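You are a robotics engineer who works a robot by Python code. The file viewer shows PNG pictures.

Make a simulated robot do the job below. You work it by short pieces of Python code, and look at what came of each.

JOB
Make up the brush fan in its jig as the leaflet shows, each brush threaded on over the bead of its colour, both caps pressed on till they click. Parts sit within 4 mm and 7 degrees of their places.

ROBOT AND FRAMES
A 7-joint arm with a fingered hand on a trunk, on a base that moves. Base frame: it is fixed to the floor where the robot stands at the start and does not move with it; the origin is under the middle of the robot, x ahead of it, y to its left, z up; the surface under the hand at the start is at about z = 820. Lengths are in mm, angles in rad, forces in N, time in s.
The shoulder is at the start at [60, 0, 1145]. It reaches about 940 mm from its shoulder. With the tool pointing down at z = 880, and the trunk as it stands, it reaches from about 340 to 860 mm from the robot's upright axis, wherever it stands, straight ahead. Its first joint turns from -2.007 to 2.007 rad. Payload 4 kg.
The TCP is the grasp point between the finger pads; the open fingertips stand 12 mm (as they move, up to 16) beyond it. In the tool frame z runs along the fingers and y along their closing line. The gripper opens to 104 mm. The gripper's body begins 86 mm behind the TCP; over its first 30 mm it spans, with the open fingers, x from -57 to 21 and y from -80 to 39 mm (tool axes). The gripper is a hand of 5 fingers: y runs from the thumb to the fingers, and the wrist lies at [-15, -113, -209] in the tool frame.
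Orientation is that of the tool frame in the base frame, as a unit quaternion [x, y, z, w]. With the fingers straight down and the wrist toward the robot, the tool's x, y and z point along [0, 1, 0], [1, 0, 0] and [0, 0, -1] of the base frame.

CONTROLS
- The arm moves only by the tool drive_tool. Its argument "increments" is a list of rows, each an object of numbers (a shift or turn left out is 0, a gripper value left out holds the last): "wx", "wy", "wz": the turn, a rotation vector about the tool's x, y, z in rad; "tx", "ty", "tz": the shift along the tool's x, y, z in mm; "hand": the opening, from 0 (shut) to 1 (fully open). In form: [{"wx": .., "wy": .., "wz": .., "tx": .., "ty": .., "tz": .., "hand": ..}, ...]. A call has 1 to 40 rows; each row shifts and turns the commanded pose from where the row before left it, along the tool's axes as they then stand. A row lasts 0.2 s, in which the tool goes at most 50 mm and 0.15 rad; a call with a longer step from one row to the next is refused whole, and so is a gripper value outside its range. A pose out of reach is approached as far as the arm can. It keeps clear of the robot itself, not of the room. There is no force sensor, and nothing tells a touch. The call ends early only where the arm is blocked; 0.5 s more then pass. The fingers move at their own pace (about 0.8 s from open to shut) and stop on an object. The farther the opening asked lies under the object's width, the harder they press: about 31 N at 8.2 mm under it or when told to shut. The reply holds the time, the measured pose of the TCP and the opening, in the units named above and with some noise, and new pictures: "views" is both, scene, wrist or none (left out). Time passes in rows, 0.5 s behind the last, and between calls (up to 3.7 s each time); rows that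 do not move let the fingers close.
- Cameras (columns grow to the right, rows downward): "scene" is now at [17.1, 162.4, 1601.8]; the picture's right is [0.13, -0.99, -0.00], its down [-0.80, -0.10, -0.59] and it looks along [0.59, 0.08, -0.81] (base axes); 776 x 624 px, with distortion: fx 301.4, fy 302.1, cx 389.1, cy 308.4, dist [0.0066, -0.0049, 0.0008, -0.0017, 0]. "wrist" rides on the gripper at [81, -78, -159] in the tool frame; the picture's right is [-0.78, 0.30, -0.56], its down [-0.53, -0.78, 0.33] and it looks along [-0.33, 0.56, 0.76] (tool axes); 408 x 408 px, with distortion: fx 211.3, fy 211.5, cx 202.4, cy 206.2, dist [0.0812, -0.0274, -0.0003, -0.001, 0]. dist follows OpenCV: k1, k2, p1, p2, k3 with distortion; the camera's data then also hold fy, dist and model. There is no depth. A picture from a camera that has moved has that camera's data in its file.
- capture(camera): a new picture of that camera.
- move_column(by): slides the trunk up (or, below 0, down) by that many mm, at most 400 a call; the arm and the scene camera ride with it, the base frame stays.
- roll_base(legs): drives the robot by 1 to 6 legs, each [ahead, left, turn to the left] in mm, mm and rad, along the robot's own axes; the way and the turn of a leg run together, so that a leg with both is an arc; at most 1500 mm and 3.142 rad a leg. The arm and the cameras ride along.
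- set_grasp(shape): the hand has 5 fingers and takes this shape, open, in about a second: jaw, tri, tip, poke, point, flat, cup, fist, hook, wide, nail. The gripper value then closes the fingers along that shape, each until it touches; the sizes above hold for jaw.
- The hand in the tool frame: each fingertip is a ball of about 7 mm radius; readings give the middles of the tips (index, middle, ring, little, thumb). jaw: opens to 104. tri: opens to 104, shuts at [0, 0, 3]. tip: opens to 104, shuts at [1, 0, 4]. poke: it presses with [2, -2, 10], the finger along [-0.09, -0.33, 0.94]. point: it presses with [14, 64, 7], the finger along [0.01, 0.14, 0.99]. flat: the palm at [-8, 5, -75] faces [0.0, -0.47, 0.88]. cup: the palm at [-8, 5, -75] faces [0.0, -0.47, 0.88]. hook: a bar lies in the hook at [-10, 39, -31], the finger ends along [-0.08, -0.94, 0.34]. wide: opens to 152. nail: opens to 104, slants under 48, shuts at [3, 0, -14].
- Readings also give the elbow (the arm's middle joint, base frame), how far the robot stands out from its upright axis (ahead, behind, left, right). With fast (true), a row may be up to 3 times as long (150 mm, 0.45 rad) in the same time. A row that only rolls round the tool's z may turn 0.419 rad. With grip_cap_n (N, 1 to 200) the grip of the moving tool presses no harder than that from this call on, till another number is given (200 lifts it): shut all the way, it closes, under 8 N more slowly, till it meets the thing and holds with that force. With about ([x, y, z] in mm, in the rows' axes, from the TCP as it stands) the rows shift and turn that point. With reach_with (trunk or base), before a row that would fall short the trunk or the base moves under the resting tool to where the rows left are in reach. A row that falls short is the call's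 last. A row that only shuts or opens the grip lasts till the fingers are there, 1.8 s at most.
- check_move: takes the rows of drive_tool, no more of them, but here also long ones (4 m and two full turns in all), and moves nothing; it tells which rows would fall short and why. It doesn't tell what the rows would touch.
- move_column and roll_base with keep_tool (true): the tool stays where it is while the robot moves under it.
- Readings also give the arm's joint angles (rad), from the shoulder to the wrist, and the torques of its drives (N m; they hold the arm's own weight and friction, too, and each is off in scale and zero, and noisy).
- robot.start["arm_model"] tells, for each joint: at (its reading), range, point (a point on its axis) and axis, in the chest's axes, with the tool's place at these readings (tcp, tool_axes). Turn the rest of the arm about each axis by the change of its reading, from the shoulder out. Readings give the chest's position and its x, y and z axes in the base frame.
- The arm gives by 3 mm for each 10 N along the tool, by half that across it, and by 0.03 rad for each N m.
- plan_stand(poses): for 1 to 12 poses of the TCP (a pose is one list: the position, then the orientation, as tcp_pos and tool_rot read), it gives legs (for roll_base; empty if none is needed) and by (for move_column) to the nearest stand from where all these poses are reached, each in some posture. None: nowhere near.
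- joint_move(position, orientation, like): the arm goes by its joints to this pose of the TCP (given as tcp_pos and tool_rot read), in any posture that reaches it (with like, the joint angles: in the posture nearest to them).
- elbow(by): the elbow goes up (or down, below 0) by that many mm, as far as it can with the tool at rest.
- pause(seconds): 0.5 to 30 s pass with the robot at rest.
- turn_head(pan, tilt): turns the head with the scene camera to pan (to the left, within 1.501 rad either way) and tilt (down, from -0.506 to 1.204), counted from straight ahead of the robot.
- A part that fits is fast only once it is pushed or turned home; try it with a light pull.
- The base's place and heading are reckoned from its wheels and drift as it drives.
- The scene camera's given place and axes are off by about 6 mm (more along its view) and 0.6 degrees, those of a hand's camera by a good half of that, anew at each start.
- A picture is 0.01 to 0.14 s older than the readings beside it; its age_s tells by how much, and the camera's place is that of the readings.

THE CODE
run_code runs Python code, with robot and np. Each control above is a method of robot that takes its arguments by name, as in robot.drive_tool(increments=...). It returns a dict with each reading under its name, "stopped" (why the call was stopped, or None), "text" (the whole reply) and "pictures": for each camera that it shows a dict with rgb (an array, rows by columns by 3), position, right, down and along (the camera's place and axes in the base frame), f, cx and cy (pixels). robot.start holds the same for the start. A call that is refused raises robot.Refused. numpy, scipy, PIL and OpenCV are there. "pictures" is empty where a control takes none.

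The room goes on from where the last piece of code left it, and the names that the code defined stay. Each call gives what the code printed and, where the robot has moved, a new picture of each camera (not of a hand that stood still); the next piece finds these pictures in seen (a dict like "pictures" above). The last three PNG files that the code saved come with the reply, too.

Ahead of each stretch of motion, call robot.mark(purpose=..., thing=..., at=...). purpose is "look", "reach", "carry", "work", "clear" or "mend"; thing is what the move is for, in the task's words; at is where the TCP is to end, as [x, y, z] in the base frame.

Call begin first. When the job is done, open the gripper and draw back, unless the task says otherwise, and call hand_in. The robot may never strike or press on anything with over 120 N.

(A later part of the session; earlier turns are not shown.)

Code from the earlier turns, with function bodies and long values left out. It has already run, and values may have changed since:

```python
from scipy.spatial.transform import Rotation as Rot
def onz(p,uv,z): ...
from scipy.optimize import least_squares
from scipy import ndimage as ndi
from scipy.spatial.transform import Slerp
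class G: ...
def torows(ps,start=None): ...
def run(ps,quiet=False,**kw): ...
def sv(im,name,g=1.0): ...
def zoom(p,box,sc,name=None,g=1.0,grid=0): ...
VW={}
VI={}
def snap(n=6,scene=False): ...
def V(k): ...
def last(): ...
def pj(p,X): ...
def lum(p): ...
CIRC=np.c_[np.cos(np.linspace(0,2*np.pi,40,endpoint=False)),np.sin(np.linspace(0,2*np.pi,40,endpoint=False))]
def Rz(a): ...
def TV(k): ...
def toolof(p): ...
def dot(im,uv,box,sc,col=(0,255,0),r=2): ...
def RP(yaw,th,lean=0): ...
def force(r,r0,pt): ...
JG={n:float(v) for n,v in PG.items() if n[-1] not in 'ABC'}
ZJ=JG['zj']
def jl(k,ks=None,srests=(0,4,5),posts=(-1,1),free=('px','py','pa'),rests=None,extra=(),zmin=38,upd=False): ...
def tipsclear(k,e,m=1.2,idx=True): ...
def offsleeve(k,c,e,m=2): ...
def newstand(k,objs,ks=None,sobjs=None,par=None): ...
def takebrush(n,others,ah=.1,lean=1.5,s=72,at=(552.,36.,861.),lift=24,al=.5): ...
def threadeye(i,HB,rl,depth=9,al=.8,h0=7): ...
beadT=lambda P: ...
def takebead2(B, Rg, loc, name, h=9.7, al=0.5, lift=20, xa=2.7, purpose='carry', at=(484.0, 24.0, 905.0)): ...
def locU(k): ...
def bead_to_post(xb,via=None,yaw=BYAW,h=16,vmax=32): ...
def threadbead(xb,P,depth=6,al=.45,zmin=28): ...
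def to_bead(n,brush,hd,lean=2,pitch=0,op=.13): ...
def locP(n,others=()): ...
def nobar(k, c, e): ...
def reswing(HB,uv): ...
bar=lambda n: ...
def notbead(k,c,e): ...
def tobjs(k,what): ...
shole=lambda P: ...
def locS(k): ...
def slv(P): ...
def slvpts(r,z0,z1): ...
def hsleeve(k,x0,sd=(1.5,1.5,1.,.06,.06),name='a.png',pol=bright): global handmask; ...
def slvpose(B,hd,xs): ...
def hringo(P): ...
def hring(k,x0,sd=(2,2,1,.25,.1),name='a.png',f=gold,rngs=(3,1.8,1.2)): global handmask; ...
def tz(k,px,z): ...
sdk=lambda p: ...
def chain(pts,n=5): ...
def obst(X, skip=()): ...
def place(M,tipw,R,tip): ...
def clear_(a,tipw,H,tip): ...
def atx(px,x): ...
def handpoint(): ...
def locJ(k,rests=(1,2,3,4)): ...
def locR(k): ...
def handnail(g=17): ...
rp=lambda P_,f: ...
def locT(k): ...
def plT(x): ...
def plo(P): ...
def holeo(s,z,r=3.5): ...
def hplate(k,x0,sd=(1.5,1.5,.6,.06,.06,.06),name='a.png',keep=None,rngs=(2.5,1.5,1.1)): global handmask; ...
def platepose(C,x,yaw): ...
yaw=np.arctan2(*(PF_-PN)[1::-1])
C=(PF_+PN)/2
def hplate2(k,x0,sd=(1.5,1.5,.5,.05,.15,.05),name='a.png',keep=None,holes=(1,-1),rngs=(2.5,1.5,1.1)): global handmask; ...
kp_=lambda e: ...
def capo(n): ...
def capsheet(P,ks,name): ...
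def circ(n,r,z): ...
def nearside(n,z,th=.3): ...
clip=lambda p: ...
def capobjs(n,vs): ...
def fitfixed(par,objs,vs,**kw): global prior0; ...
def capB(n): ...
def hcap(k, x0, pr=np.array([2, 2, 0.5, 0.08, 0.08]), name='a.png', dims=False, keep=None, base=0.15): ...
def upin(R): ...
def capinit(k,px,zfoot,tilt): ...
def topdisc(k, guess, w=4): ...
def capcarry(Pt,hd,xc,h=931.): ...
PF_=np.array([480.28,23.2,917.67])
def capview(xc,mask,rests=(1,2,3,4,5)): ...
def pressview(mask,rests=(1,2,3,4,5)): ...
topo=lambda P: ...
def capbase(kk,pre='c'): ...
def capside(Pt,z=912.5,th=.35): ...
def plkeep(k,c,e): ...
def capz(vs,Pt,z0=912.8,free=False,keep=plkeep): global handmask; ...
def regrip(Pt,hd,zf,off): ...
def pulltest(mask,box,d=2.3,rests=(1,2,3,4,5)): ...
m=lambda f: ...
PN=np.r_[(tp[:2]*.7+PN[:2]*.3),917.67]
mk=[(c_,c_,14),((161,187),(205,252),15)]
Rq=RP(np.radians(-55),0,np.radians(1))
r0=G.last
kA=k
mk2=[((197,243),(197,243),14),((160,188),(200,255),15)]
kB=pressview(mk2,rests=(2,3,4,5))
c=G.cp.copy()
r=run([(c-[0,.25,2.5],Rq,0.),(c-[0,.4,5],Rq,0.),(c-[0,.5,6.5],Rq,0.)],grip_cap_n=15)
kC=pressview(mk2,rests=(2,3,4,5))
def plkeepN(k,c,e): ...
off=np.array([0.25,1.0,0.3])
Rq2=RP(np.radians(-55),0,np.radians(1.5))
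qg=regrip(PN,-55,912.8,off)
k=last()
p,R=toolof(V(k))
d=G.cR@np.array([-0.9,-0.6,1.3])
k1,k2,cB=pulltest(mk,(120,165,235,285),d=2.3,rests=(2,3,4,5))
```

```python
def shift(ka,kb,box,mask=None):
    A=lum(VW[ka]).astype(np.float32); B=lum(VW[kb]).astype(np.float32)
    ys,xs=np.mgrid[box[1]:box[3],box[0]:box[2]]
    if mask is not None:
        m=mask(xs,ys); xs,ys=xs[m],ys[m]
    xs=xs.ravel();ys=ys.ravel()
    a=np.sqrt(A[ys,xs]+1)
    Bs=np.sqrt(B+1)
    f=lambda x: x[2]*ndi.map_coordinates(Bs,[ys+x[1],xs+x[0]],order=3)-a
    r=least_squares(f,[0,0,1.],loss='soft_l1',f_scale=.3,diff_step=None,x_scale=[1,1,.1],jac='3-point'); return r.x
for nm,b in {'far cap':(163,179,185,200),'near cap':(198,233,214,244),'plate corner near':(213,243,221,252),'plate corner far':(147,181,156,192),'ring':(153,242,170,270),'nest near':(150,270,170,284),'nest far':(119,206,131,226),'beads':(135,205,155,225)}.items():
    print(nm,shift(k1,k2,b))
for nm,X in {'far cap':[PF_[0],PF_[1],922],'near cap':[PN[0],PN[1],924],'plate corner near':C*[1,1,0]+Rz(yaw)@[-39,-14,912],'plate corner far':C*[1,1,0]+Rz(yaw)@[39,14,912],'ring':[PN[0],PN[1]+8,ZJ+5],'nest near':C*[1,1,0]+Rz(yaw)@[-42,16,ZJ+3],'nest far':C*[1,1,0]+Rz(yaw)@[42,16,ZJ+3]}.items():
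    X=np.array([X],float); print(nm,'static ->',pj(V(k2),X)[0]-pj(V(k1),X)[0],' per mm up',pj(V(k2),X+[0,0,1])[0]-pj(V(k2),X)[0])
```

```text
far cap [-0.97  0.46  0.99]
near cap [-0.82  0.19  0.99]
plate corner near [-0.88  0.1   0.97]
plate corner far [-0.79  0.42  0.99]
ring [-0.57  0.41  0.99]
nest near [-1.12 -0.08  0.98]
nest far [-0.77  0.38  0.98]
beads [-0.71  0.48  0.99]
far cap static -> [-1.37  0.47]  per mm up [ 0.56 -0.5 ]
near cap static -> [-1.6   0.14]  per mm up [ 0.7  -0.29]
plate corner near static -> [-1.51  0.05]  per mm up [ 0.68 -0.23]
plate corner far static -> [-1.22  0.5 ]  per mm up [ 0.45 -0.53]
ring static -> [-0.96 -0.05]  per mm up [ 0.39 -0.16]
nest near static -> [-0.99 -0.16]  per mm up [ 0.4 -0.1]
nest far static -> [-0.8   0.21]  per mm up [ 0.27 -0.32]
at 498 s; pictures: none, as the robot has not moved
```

```python
def planepts(k,poly,z,step=.5):
    # sample points on a horizontal plane within a plate-frame box
    xs=np.arange(poly[0],poly[1],step); ys=np.arange(poly[2],poly[3],step); a,b=np.meshgrid(xs,ys)
    return (np.c_[a.ravel(),b.ravel(),np.full(a.size,z)]@Rz(yaw).T)+C*[1,1,0]
def photo(ka,kb,X,ctr,free=(0,1,2,3,4,5),pri=(2,2,2,.03,.03,.03)):
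    A=np.sqrt(ndi.gaussian_filter(lum(VW[ka]).astype(float),.6)+1); B=np.sqrt(ndi.gaussian_filter(lum(VW[kb]).astype(float),.6)+1)
    qa=pj(V(ka),X); a=ndi.map_coordinates(A,[qa[:,1],qa[:,0]],order=1); Bs=ndi.spline_filter(B)
    pri=np.array(pri,float)
    def f(x):
        Y=(X-ctr)@Rot.from_rotvec(x[3:6]).as_matrix().T+ctr+x[:3]; q=pj(V(kb),Y)
        return np.r_[((1+x[6])*ndi.map_coordinates(Bs,[q[:,1],q[:,0]],order=3,prefilter=False)-a)/.25/2,x[:6]/pri]
    st=np.r_[.02,.02,.02,2e-4,2e-4,2e-4,1e-3]
    r=least_squares(f,np.zeros(7),loss='soft_l1',x_scale=st,jac=lambda x:np.array([(f(x+d)-f(x-d))/(2*d.sum()) for d in np.diag(st)]).T)
    return r.x,np.sqrt(np.diag(np.linalg.inv(r.jac.T@r.jac)))
print(ZJ,C,yaw)
zb=ZJ+3
Xtop=np.r_[planepts(k1,(36,42,-16,16),912),planepts(k1,(-22,40,11,17),910.5),planepts(k1,(-10,14,-17,-11),912),planepts(k1,(-42,-36,-16,-8),912)]
Xbase=np.r_[planepts(k1,(-18,28,11,17),ZJ+1.5),planepts(k1,(-10,12,-17,-11),zb)]
Xnest=np.r_[planepts(k1,(-46,-41,-18,20),ZJ+3),planepts(k1,(-44,-30,16,21),ZJ+1.5),planepts(k1,(30,46,16,21),ZJ+1.5),planepts(k1,(41,46,-14,20),ZJ+3)]
box=(110,165,235,295); im=zoom(VW[k1],box,8,None,1.6,10)
for X,c in ((Xtop,(255,0,0)),(Xbase,(0,255,0)),(Xnest,(0,0,255))): dot(im,pj(V(k1),X[::7]),box,8,c,r=1)
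sv(im,'a.png')
ctr=np.array([PN[0],PN[1],ZJ+3])
x,s=photo(k1,k2,Xnest,ctr,pri=(2,2,2,1e-4,1e-4,.003)); print('nest',x,s)
x,s=photo(k1,k2,np.r_[Xtop,Xbase],ctr); print('stack',x*[1,1,1,1e3,1e3,1e3,1],s*[1,1,1,1e3,1e3,1e3,1])
```

```text
839.8501195127817 [455.15  22.38 917.67] 0.0408139758992356
nest [ 0.04  0.17  0.14 -0.   -0.    0.   -0.02] [0.02 0.07 0.13 0.   0.   0.   0.  ]
stack [-0.23  0.19  0.6   4.38 -0.54  3.46 -0.01] [0.08 0.03 0.06 0.28 1.33 0.96 0.  ]
at 498 s; pictures: a.png
```

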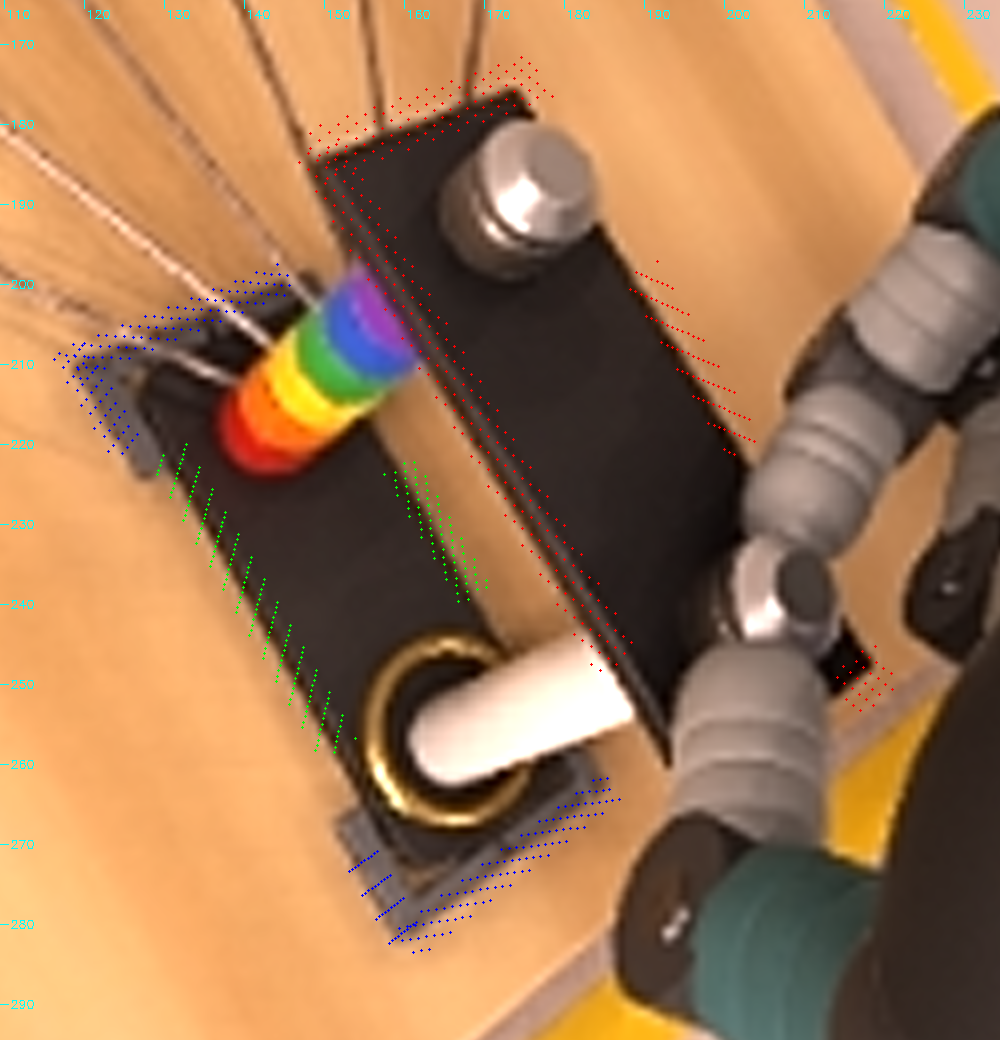

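```python
rP=G.last
r=run([(cB+[0.3,0,3.6],G.cR,0.)],grip_cap_n=4); print(r['fingertips'][::4]); snap(n=8); k3=last(); VI[k3]['mask']=mk; jl(k3,rests=(2,3,4,5),posts=(),free=())
x,s=photo(k1,k3,Xnest,ctr,pri=(2,2,2,1e-4,1e-4,.003)); print('nest',x,s)
x,s=photo(k1,k3,np.r_[Xtop,Xbase],ctr); print('stack',x*[1,1,1,1e3,1e3,1e3,1],s*[1,1,1,1e3,1e3,1e3,1])
for nm,b in {'far cap':(163,179,185,200),'near cap':(198,233,214,244),'plate corner near':(213,243,221,252),'plate corner far':(147,181,156,192),'ring':(153,242,170,270),'nest near':(150,270,170,284),'nest far':(119,206,131,226),'beads':(135,205,155,225)}.items():
    print(nm,shift(k1,k3,b))
box=(120,165,235,285); sv(np.hstack([zoom(VW[kk],box,8,None,1.6,10) for kk in (k1,k3)]),'a.png')
```

```text
t 498.9 stop None tcp [429.1, 16.0, 909.5] gap 8.4 q [-1.719, 0.873, -0.946, 2.143, 0.061, 0.625, 1.822] tq [-0.61, -18.79, -3.58, -1.48, -0.61, 0.34, -0.03]
   meas-cmd [ 1.36 -2.07 -0.11] rot [2.84 0.8  2.91] mrad; chest [89.6, -163.7, 1145.2]
[[4.5, 10.7, -13.1], [1.8, -14.0, -14.7]]
view w203
tcp [428.56  18.45 909.58] -cmd [ 0.82  0.38 -0.03] dv [ 2.3   0.44  0.41 -0.08 -1.56 -2.1 ] {} rms 0.43 far post [480.19  23.67 917.67]
nest [-0.    0.14  0.37 -0.   -0.   -0.   -0.02] [0.02 0.07 0.13 0.   0.   0.   0.  ]
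stack [-0.28  0.37  1.8   7.93  6.91  1.38 -0.01] [0.08 0.03 0.06 0.3  1.37 1.01 0.  ]
far cap [-1.06  0.56  0.98]
near cap [-0.82  0.2   0.98]
plate corner near [-0.87  0.13  0.96]
plate corner far [-0.97  0.61  0.99]
ring [-0.55  0.94  0.98]
nest near [-1.3   0.48  0.99]
nest far [-0.88  1.1   0.98]
beads [-0.77  0.85  0.99]
at 499 s; pictures: scene, wrist, a.png
```

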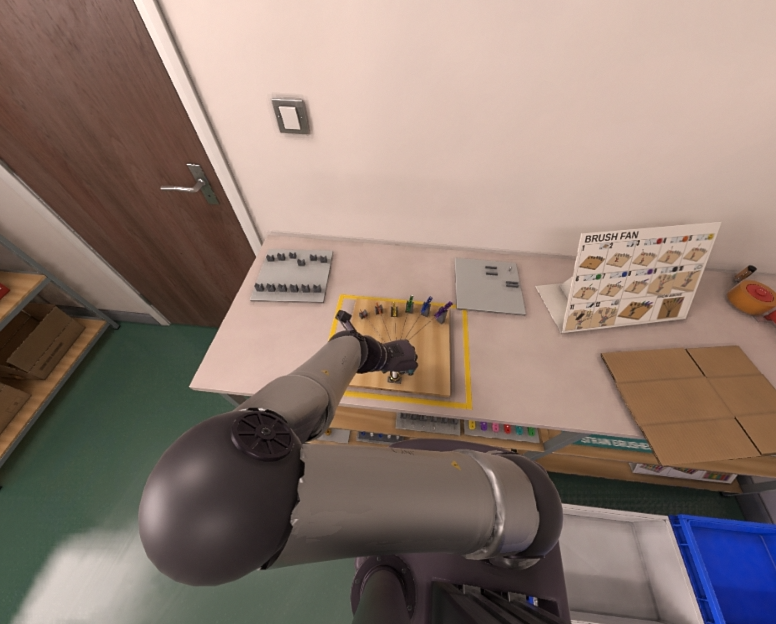

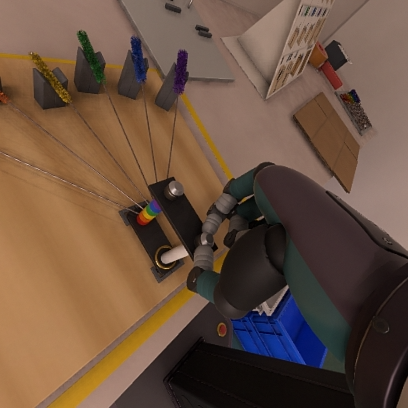

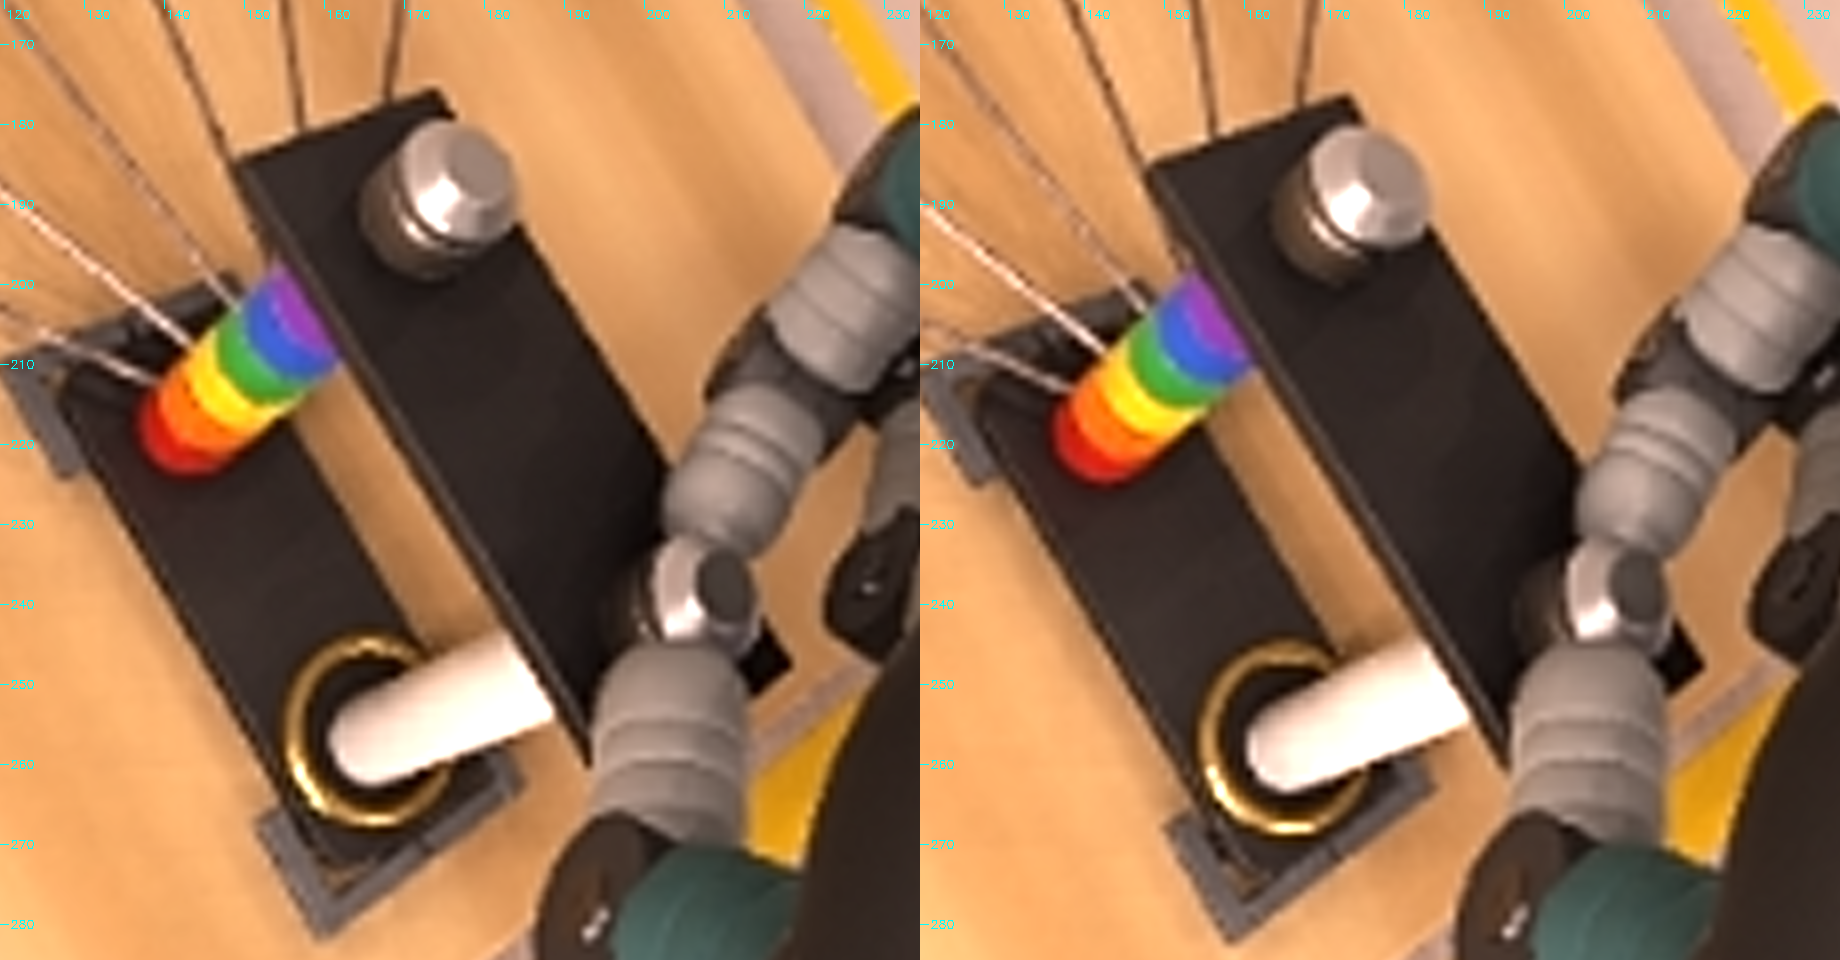

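```python
R0=G.cR.copy()
r=run([(cB+[0.3,0,2.0],R0,0.),(cB+[0.3,0,0.6],R0,0.)],grip_cap_n=4)
robot.mark(purpose='clear',thing='cap',at=[float(x) for x in cB+[0,0,40]])
r=run([(cB+[0.3,0,0.6],R0,.24),(cB+[0.3,0,5],R0,.24),(cB+[0.3,0,14],R0,.24),(cB+[0.3,0,27],R0,.24),(cB+[0.3,0,40],R0,.24)],grip_cap_n=15)
snap(n=10,scene=True); k4=last()
sv(zoom(VW[k4],(90,170,230,300),8,None,1.6,10),'a.png')
```

```text
t 499.5 stop None tcp [429.4, 17.3, 908.1] gap 8.4 q [-1.714, 0.88, -0.941, 2.142, 0.065, 0.621, 1.824] tq [0.25, -17.29, -3.16, -1.49, -0.45, 0.06, 0.11]
   meas-cmd [ 1.66 -0.77  1.49] rot [-0.98 -0.38  4.8 ] mrad; chest [89.4, -163.7, 1145.2]
t 501.7 stop None tcp [429.9, 14.6, 946.8] gap 25.5 q [-1.782, 0.78, -1.042, 2.152, 0.005, 0.707, 1.801] tq [-0.56, -17.1, -3.4, -2.41, -0.64, 0.28, -0.04]
   meas-cmd [ 2.16 -3.47  0.79] rot [0.93 0.22 4.81] mrad; chest [89.4, -163.9, 1145.2]
view w204
at 502 s; pictures: scene, wrist, a.png
```

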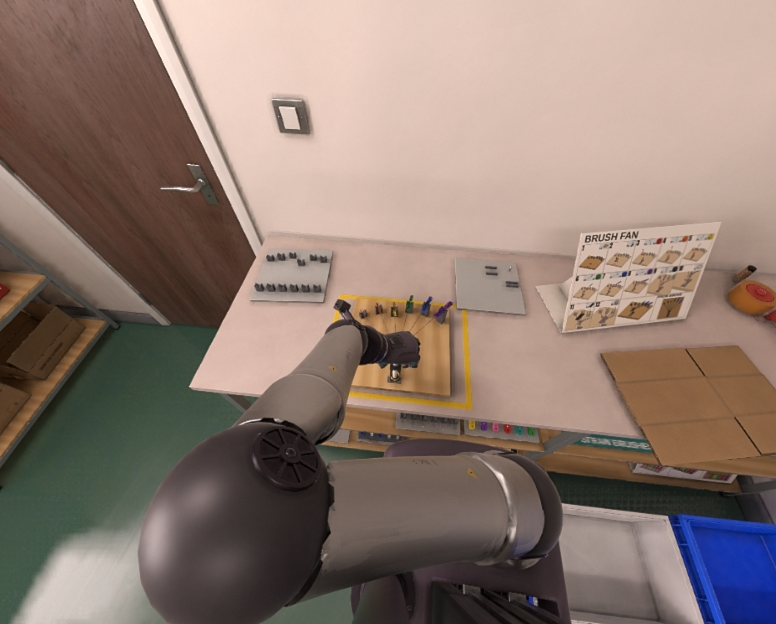

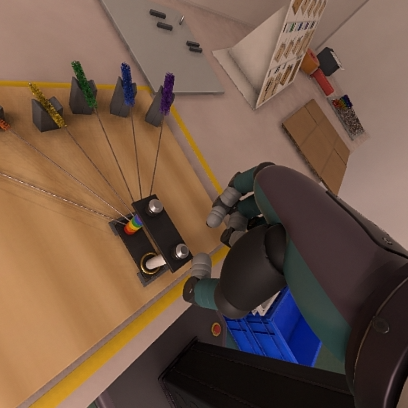

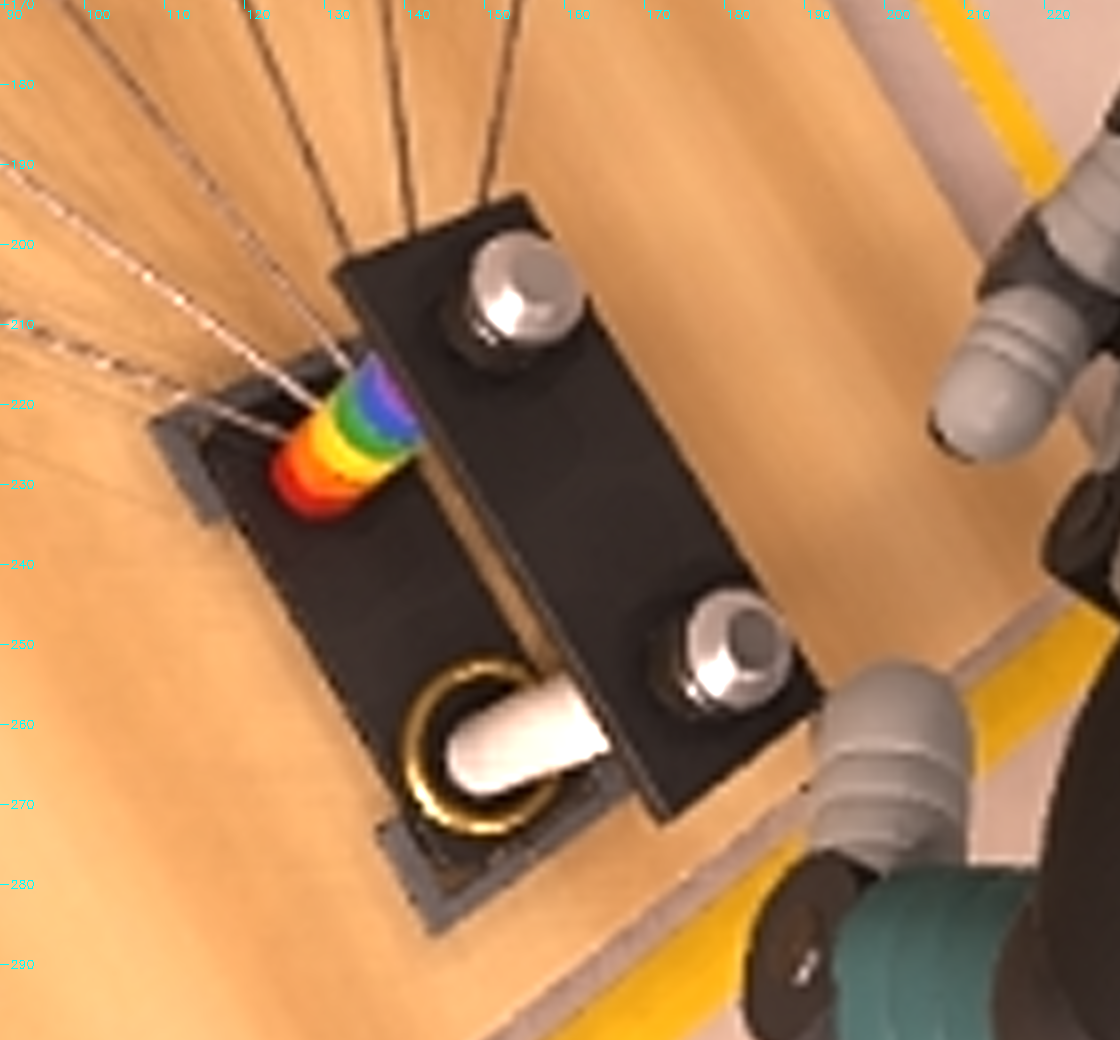

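```python
VI[k4]['mask']=[((182,251),(182,251),12),((144,205),(178,262),14)]
P=jl(k4,rests=(2,3,4,5),posts=(),free=())
box=(100,185,205,295); im=zoom(VW[k4],box,10,None,1.6,10)
def rect(a,b,z): return np.array([C*[1,1,0]+Rz(yaw)@[x,y,z] for x,y in [(t,s*b) for t in np.linspace(-a,a,50) for s in (-1,1)]+[(s*a,t) for t in np.linspace(-b,b,20) for s in (-1,1)]])
dot(im,pj(V(k4),rect(39,14,912.07)),box,10,(0,255,255),r=1); dot(im,pj(V(k4),rect(39,14,ZJ+3)),box,10,(0,255,0),r=1)
for Pt in (PN,PF_):
    dot(im,pj(V(k4),np.c_[CIRC*6.8,np.full(len(CIRC),912.8+9.73)]+[Pt[0],Pt[1],0]),box,10,(255,0,0),r=1)
    dot(im,pj(V(k4),np.c_[CIRC*3.8,np.full(len(CIRC),912.8+13.43)]+[Pt[0],Pt[1],0]),box,10,(255,0,0),r=1)
sv(im,'a.png')
ks='s'+k4[1:]
sv(zoom(VW[ks],(555,215,730,340),9,None,1.1,0),'b.png')
sv(zoom(VW[ks],(320,280,480,420),8,None,1.2,0),'c.png')
import glob,os
print(sorted(glob.glob('*.png')))
```

```text
tcp [428.6   16.47 946.8 ] -cmd [ 0.87 -1.6   0.78] dv [ 1.95  0.21  0.38 -0.38 -2.52 -3.11] {} rms 0.47 far post [480.19  23.67 917.67]
['a.png', 'b.png', 'c.png']
at 502 s; pictures: a.png, b.png, c.png
```

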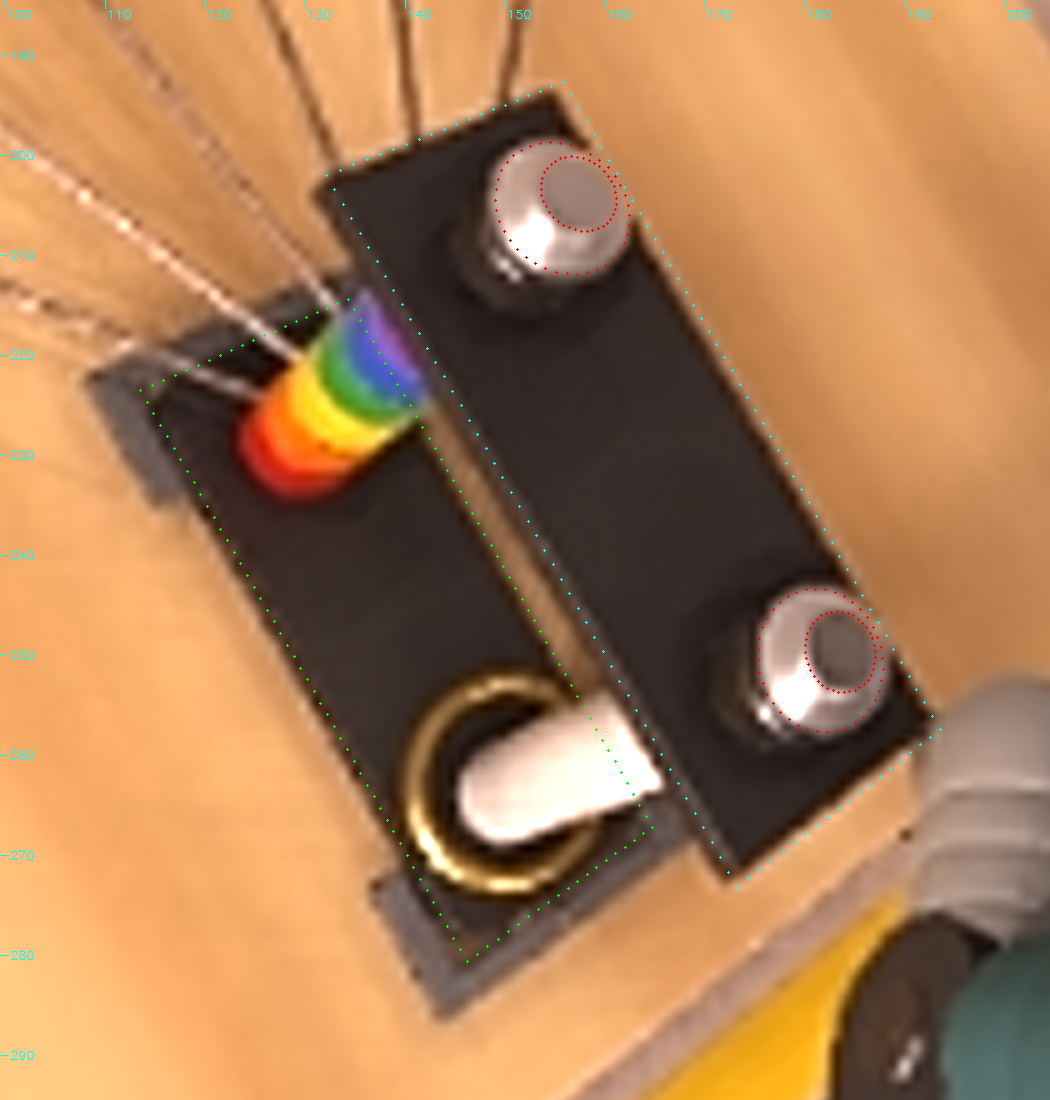

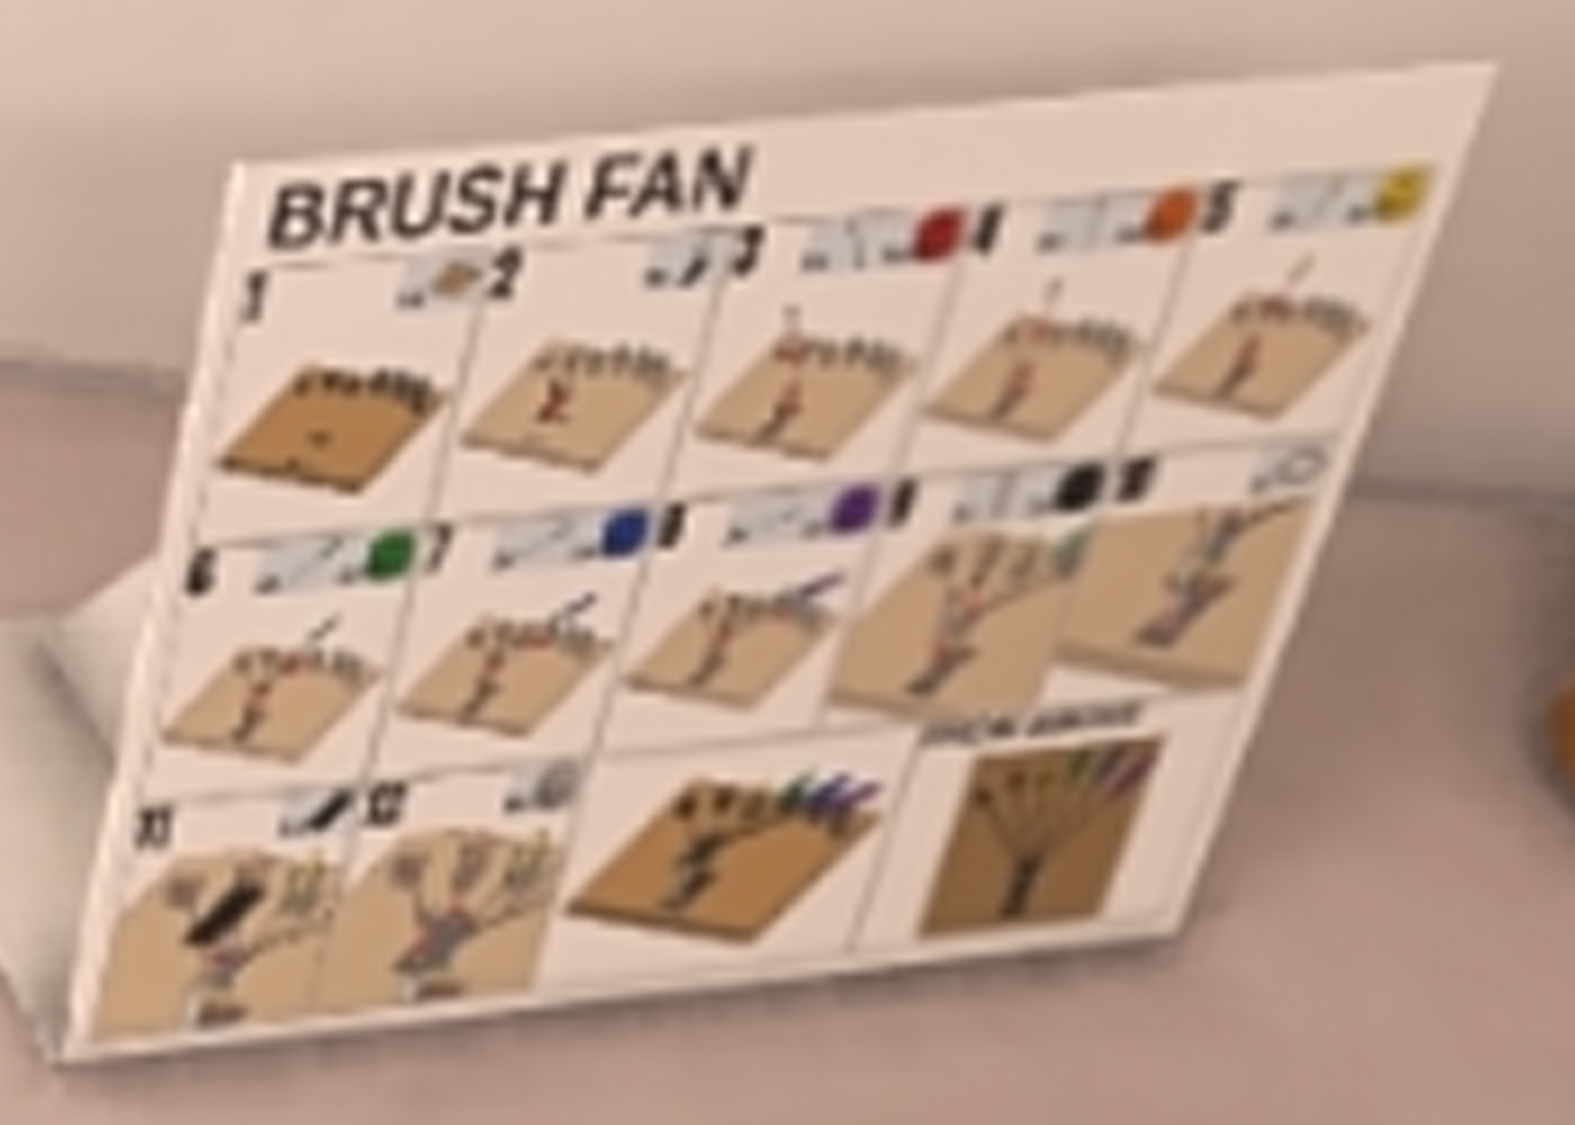

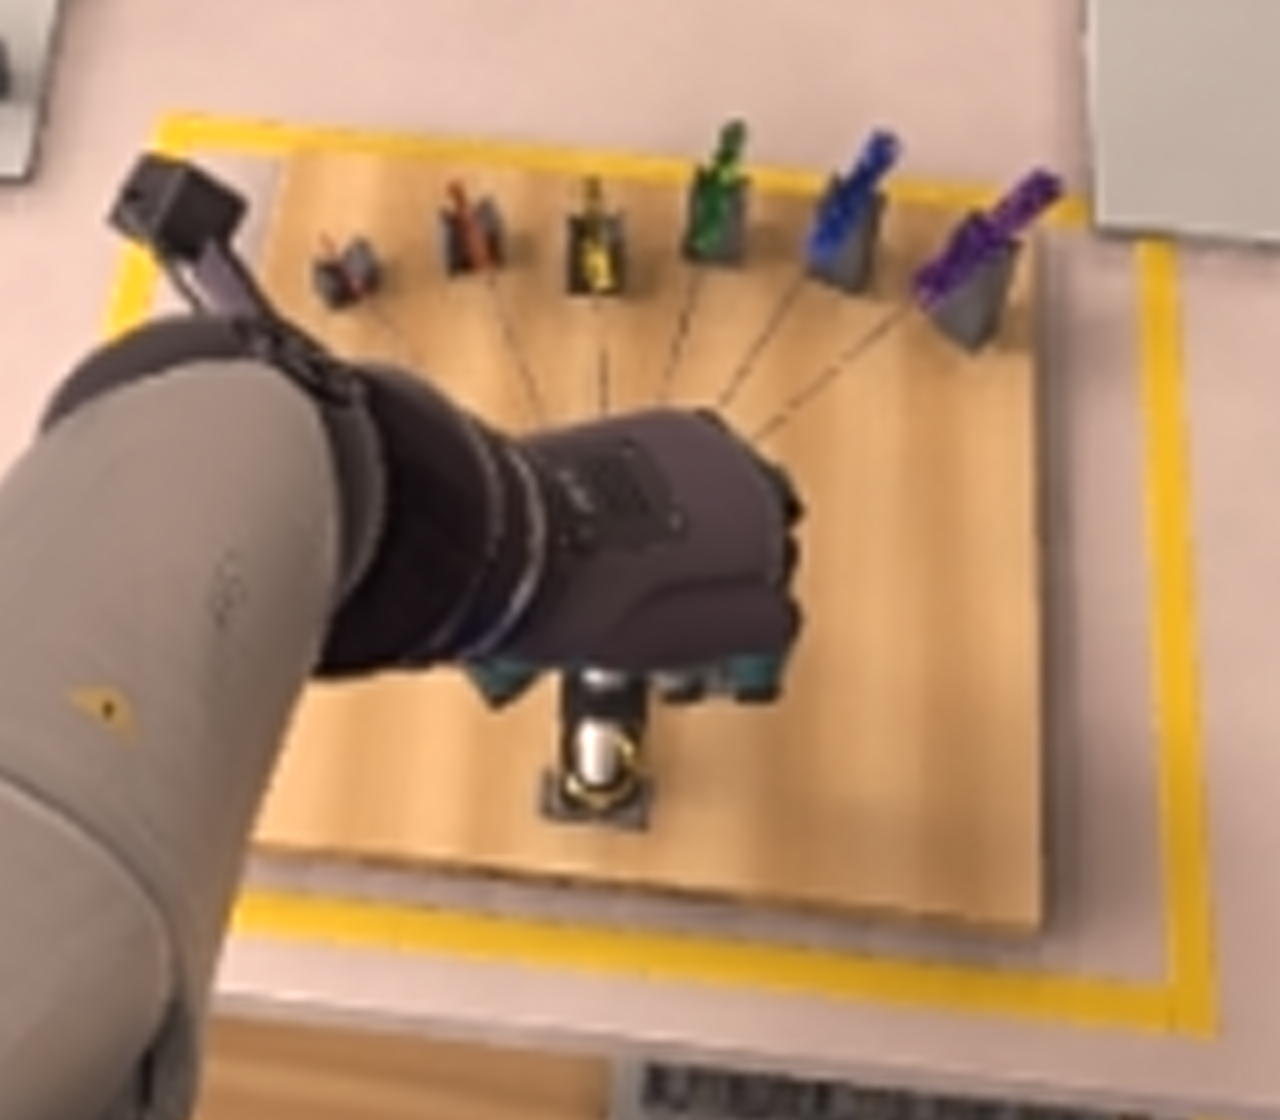

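```python
T=TV(k4)
heads=np.array([[JG['r%dx'%i],JG['r%dy'%i],ZJ+JG['r%dh'%i]] for i in range(6)]+[[PN[0],PN[1],912],[PF_[0],PF_[1],912]])
print(heads)
for hd,q in [(-55,(390,-40,1050)),(-40,(390,-40,1050)),(-30,(400,-60,1050)),(-30,(420,-100,1060))]:
    Rq=RP(np.radians(hd),0,0); q=np.array(q,float)
    px=pj(T,(heads-q)@Rq)
    r=robot.check_move(increments=torows([(q,Rq,1.)]))
    print(hd,q,px.round().tolist(),r['text'][:200])
```

```text
[[613.11 142.73 859.23]
 [634.68  98.4  866.97]
 [631.6   49.78 875.36]
 [651.67   5.02 883.47]
 [647.32 -44.58 892.8 ]
 [628.95 -93.51 900.3 ]
 [430.31  21.6  912.  ]
 [480.28  23.2  912.  ]]
-55 [ 390.  -40. 1050.] [[-130.0, 169.0], [-81.0, 139.0], [-22.0, 132.0], [16.0, 112.0], [60.0, 109.0], [101.0, 115.0], [84.0, 261.0], [63.0, 224.0]] every row is in reach
fingertips at the last pose, as now bent (base frame): [[404.0, -56.0, 1064.0], [381.0, -43.0, 1097.0], [366.0, -50.0, 1106.0], [356.0, -56.0, 1112.0], [381.0, -23.0, 1065.0]]
-40 [ 390.  -40. 1050.] [[-60.0, 127.0], [-11.0, 114.0], [37.0, 118.0], [72.0, 109.0], [109.0, 113.0], [141.0, 125.0], [89.0, 245.0], [81.0, 207.0]] every row is in reach
fingertips at the last pose, as now bent (base frame): [[408.0, -52.0, 1064.0], [382.0, -45.0, 1097.0], [370.0, -56.0, 1106.0], [361.0, -64.0, 1112.0], [376.0, -26.0, 1065.0]]
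-30 [ 400.  -60. 1050.] [[-37.0, 114.0], [12.0, 108.0], [56.0, 118.0], [91.0, 113.0], [124.0, 121.0], [154.0, 135.0], [76.0, 245.0], [76.0, 205.0]] every row is in reach
fingertips at the last pose, as now bent (base frame): [[419.0, -69.0, 1064.0], [393.0, -67.0, 1097.0], [382.0, -79.0, 1106.0], [376.0, -89.0, 1112.0], [384.0, -49.0, 1065.0]]
-30 [ 420. -100. 1060.] [[-86.0, 123.0], [-31.0, 115.0], [19.0, 125.0], [59.0, 119.0], [97.0, 128.0], [130.0, 142.0], [28.0, 267.0], [32.0, 222.0]] every row is in reach
fingertips at the last pose, as now bent (base frame): [[439.0, -109.0, 1074.0], [413.0, -107.0, 1107.0], [402.0, -119.0, 1116.0], [396.0, -129.0, 1122.0], [404.0, -89.0, 1075.0]
at 502 s; pictures: scene, wrist
```

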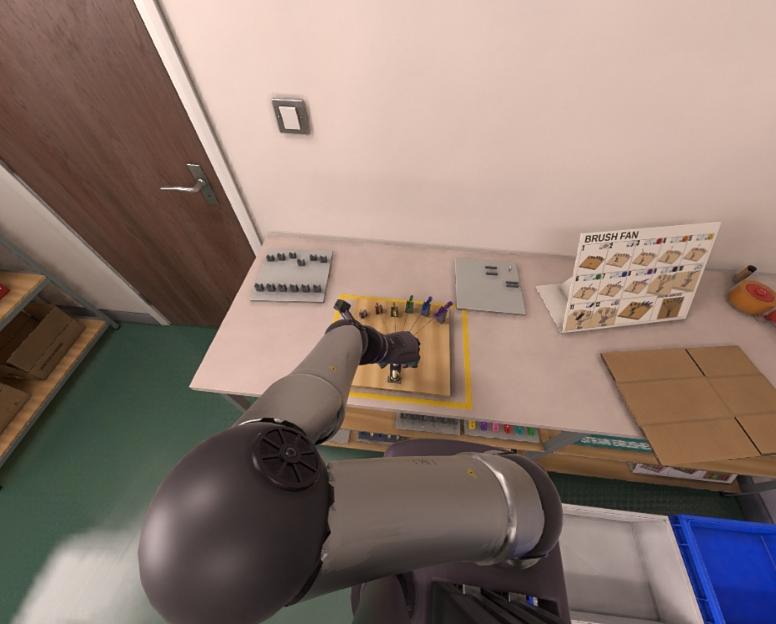

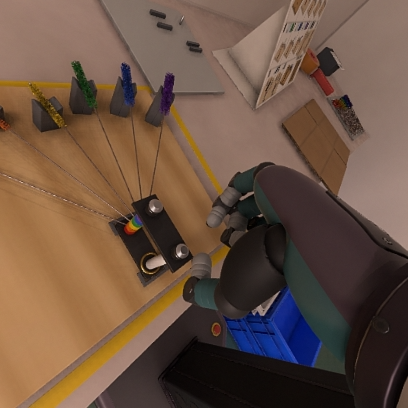

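```python
for hd,q in [(-35,(410,70,1040)),(-30,(410,90,1040)),(-30,(400,120,1030)),(-40,(420,120,1030)),(-25,(410,60,1040))]:
    Rq=RP(np.radians(hd),0,0); q=np.array(q,float)
    px=pj(T,(heads-q)@Rq)
    r=robot.check_move(increments=torows([(q,Rq,1.)]))
    print(hd,q,px.round().tolist(),r['text'][:60].replace('\n',' '))
```

```text
-35 [ 410.   70. 1040.] [[70.0, 143.0], [102.0, 134.0], [133.0, 138.0], [157.0, 131.0], [182.0, 135.0], [205.0, 145.0], [177.0, 244.0], [171.0, 212.0]] every row is in reach fingertips at the last pose, as now be
-30 [ 410.   90. 1040.] [[98.0, 145.0], [127.0, 139.0], [154.0, 144.0], [176.0, 139.0], [200.0, 144.0], [221.0, 155.0], [190.0, 246.0], [185.0, 215.0]] every row is in reach fingertips at the last pose, as now be
-30 [ 400.  120. 1030.] [[119.0, 142.0], [145.0, 135.0], [171.0, 141.0], [191.0, 136.0], [213.0, 141.0], [233.0, 151.0], [208.0, 238.0], [203.0, 208.0]] every row is in reach fingertips at the last pose, as now be
-40 [ 420.  120. 1030.] [[97.0, 151.0], [124.0, 139.0], [153.0, 141.0], [173.0, 132.0], [196.0, 134.0], [219.0, 142.0], [207.0, 240.0], [197.0, 210.0]] every row is in reach fingertips at the last pose, as now be
-25 [ 410.   60. 1040.] [[90.0, 140.0], [120.0, 136.0], [149.0, 144.0], [173.0, 140.0], [196.0, 147.0], [218.0, 159.0], [174.0, 249.0], [172.0, 217.0]] every row is in reach fingertips at the last pose, as now be
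at 502 s; pictures: scene, wrist
```

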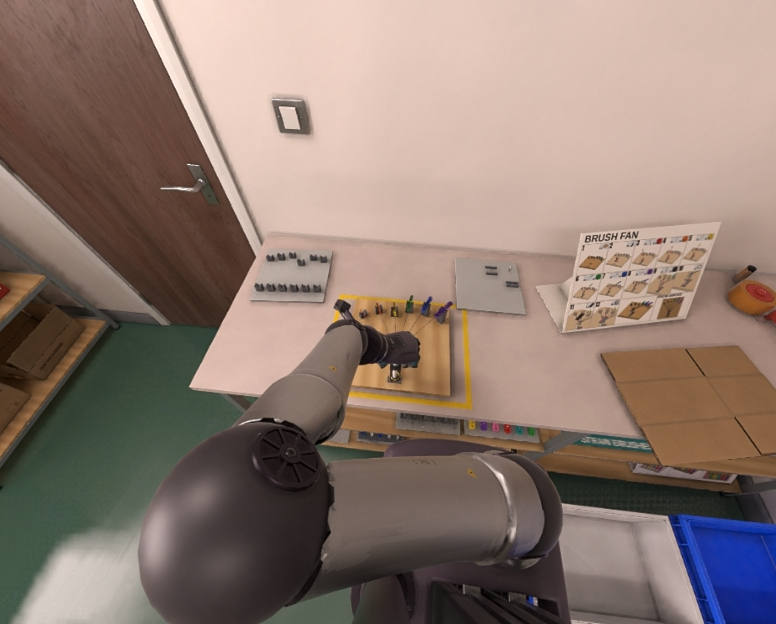

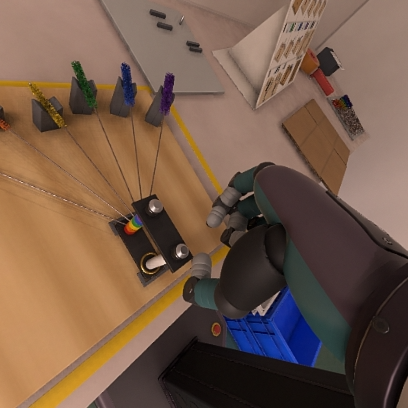

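```python
q=np.array([410.,100.,1035.]); Rq=RP(np.radians(-38),0,0)
robot.mark(purpose='clear',thing='brush fan',at=[float(x) for x in q])
c=G.cp.copy(); R0=G.cR.copy(); sl=Slerp([0,1],Rot.from_matrix(np.array([R0,Rq])))
ps=[]
for s in (.1,.3,.55,.78,.93,1.):
    ps.append((np.r_[c[:2]+(q-c)[:2]*s**1.4,c[2]+(q-c)[2]*s**.8],sl(s).as_matrix(),1.))
r=run(ps,grip_cap_n=200)
snap(n=10,scene=True); k5=last(); ks='s'+k5[1:]
sv(zoom(VW[k5],(70,105,250,285),7,None,1.5,0),'a.png')
sv(zoom(VW[ks],(320,280,480,420),8,None,1.2,0),'c.png')
```

```text
t 504.2 stop None tcp [411.1, 99.0, 1034.3] gap 97.3 q [-1.587, 0.337, -0.572, 2.023, -0.56, 0.998, 2.051] tq [-0.34, -14.86, -0.87, -4.34, -0.73, 0.32, -0.04]
   meas-cmd [ 1.1 -1.  -0.7] rot [-0.04 -4.47  3.62] mrad; chest [89.5, -164.1, 1145.6]
view w205
at 505 s; pictures: scene, wrist, a.png, c.png
```

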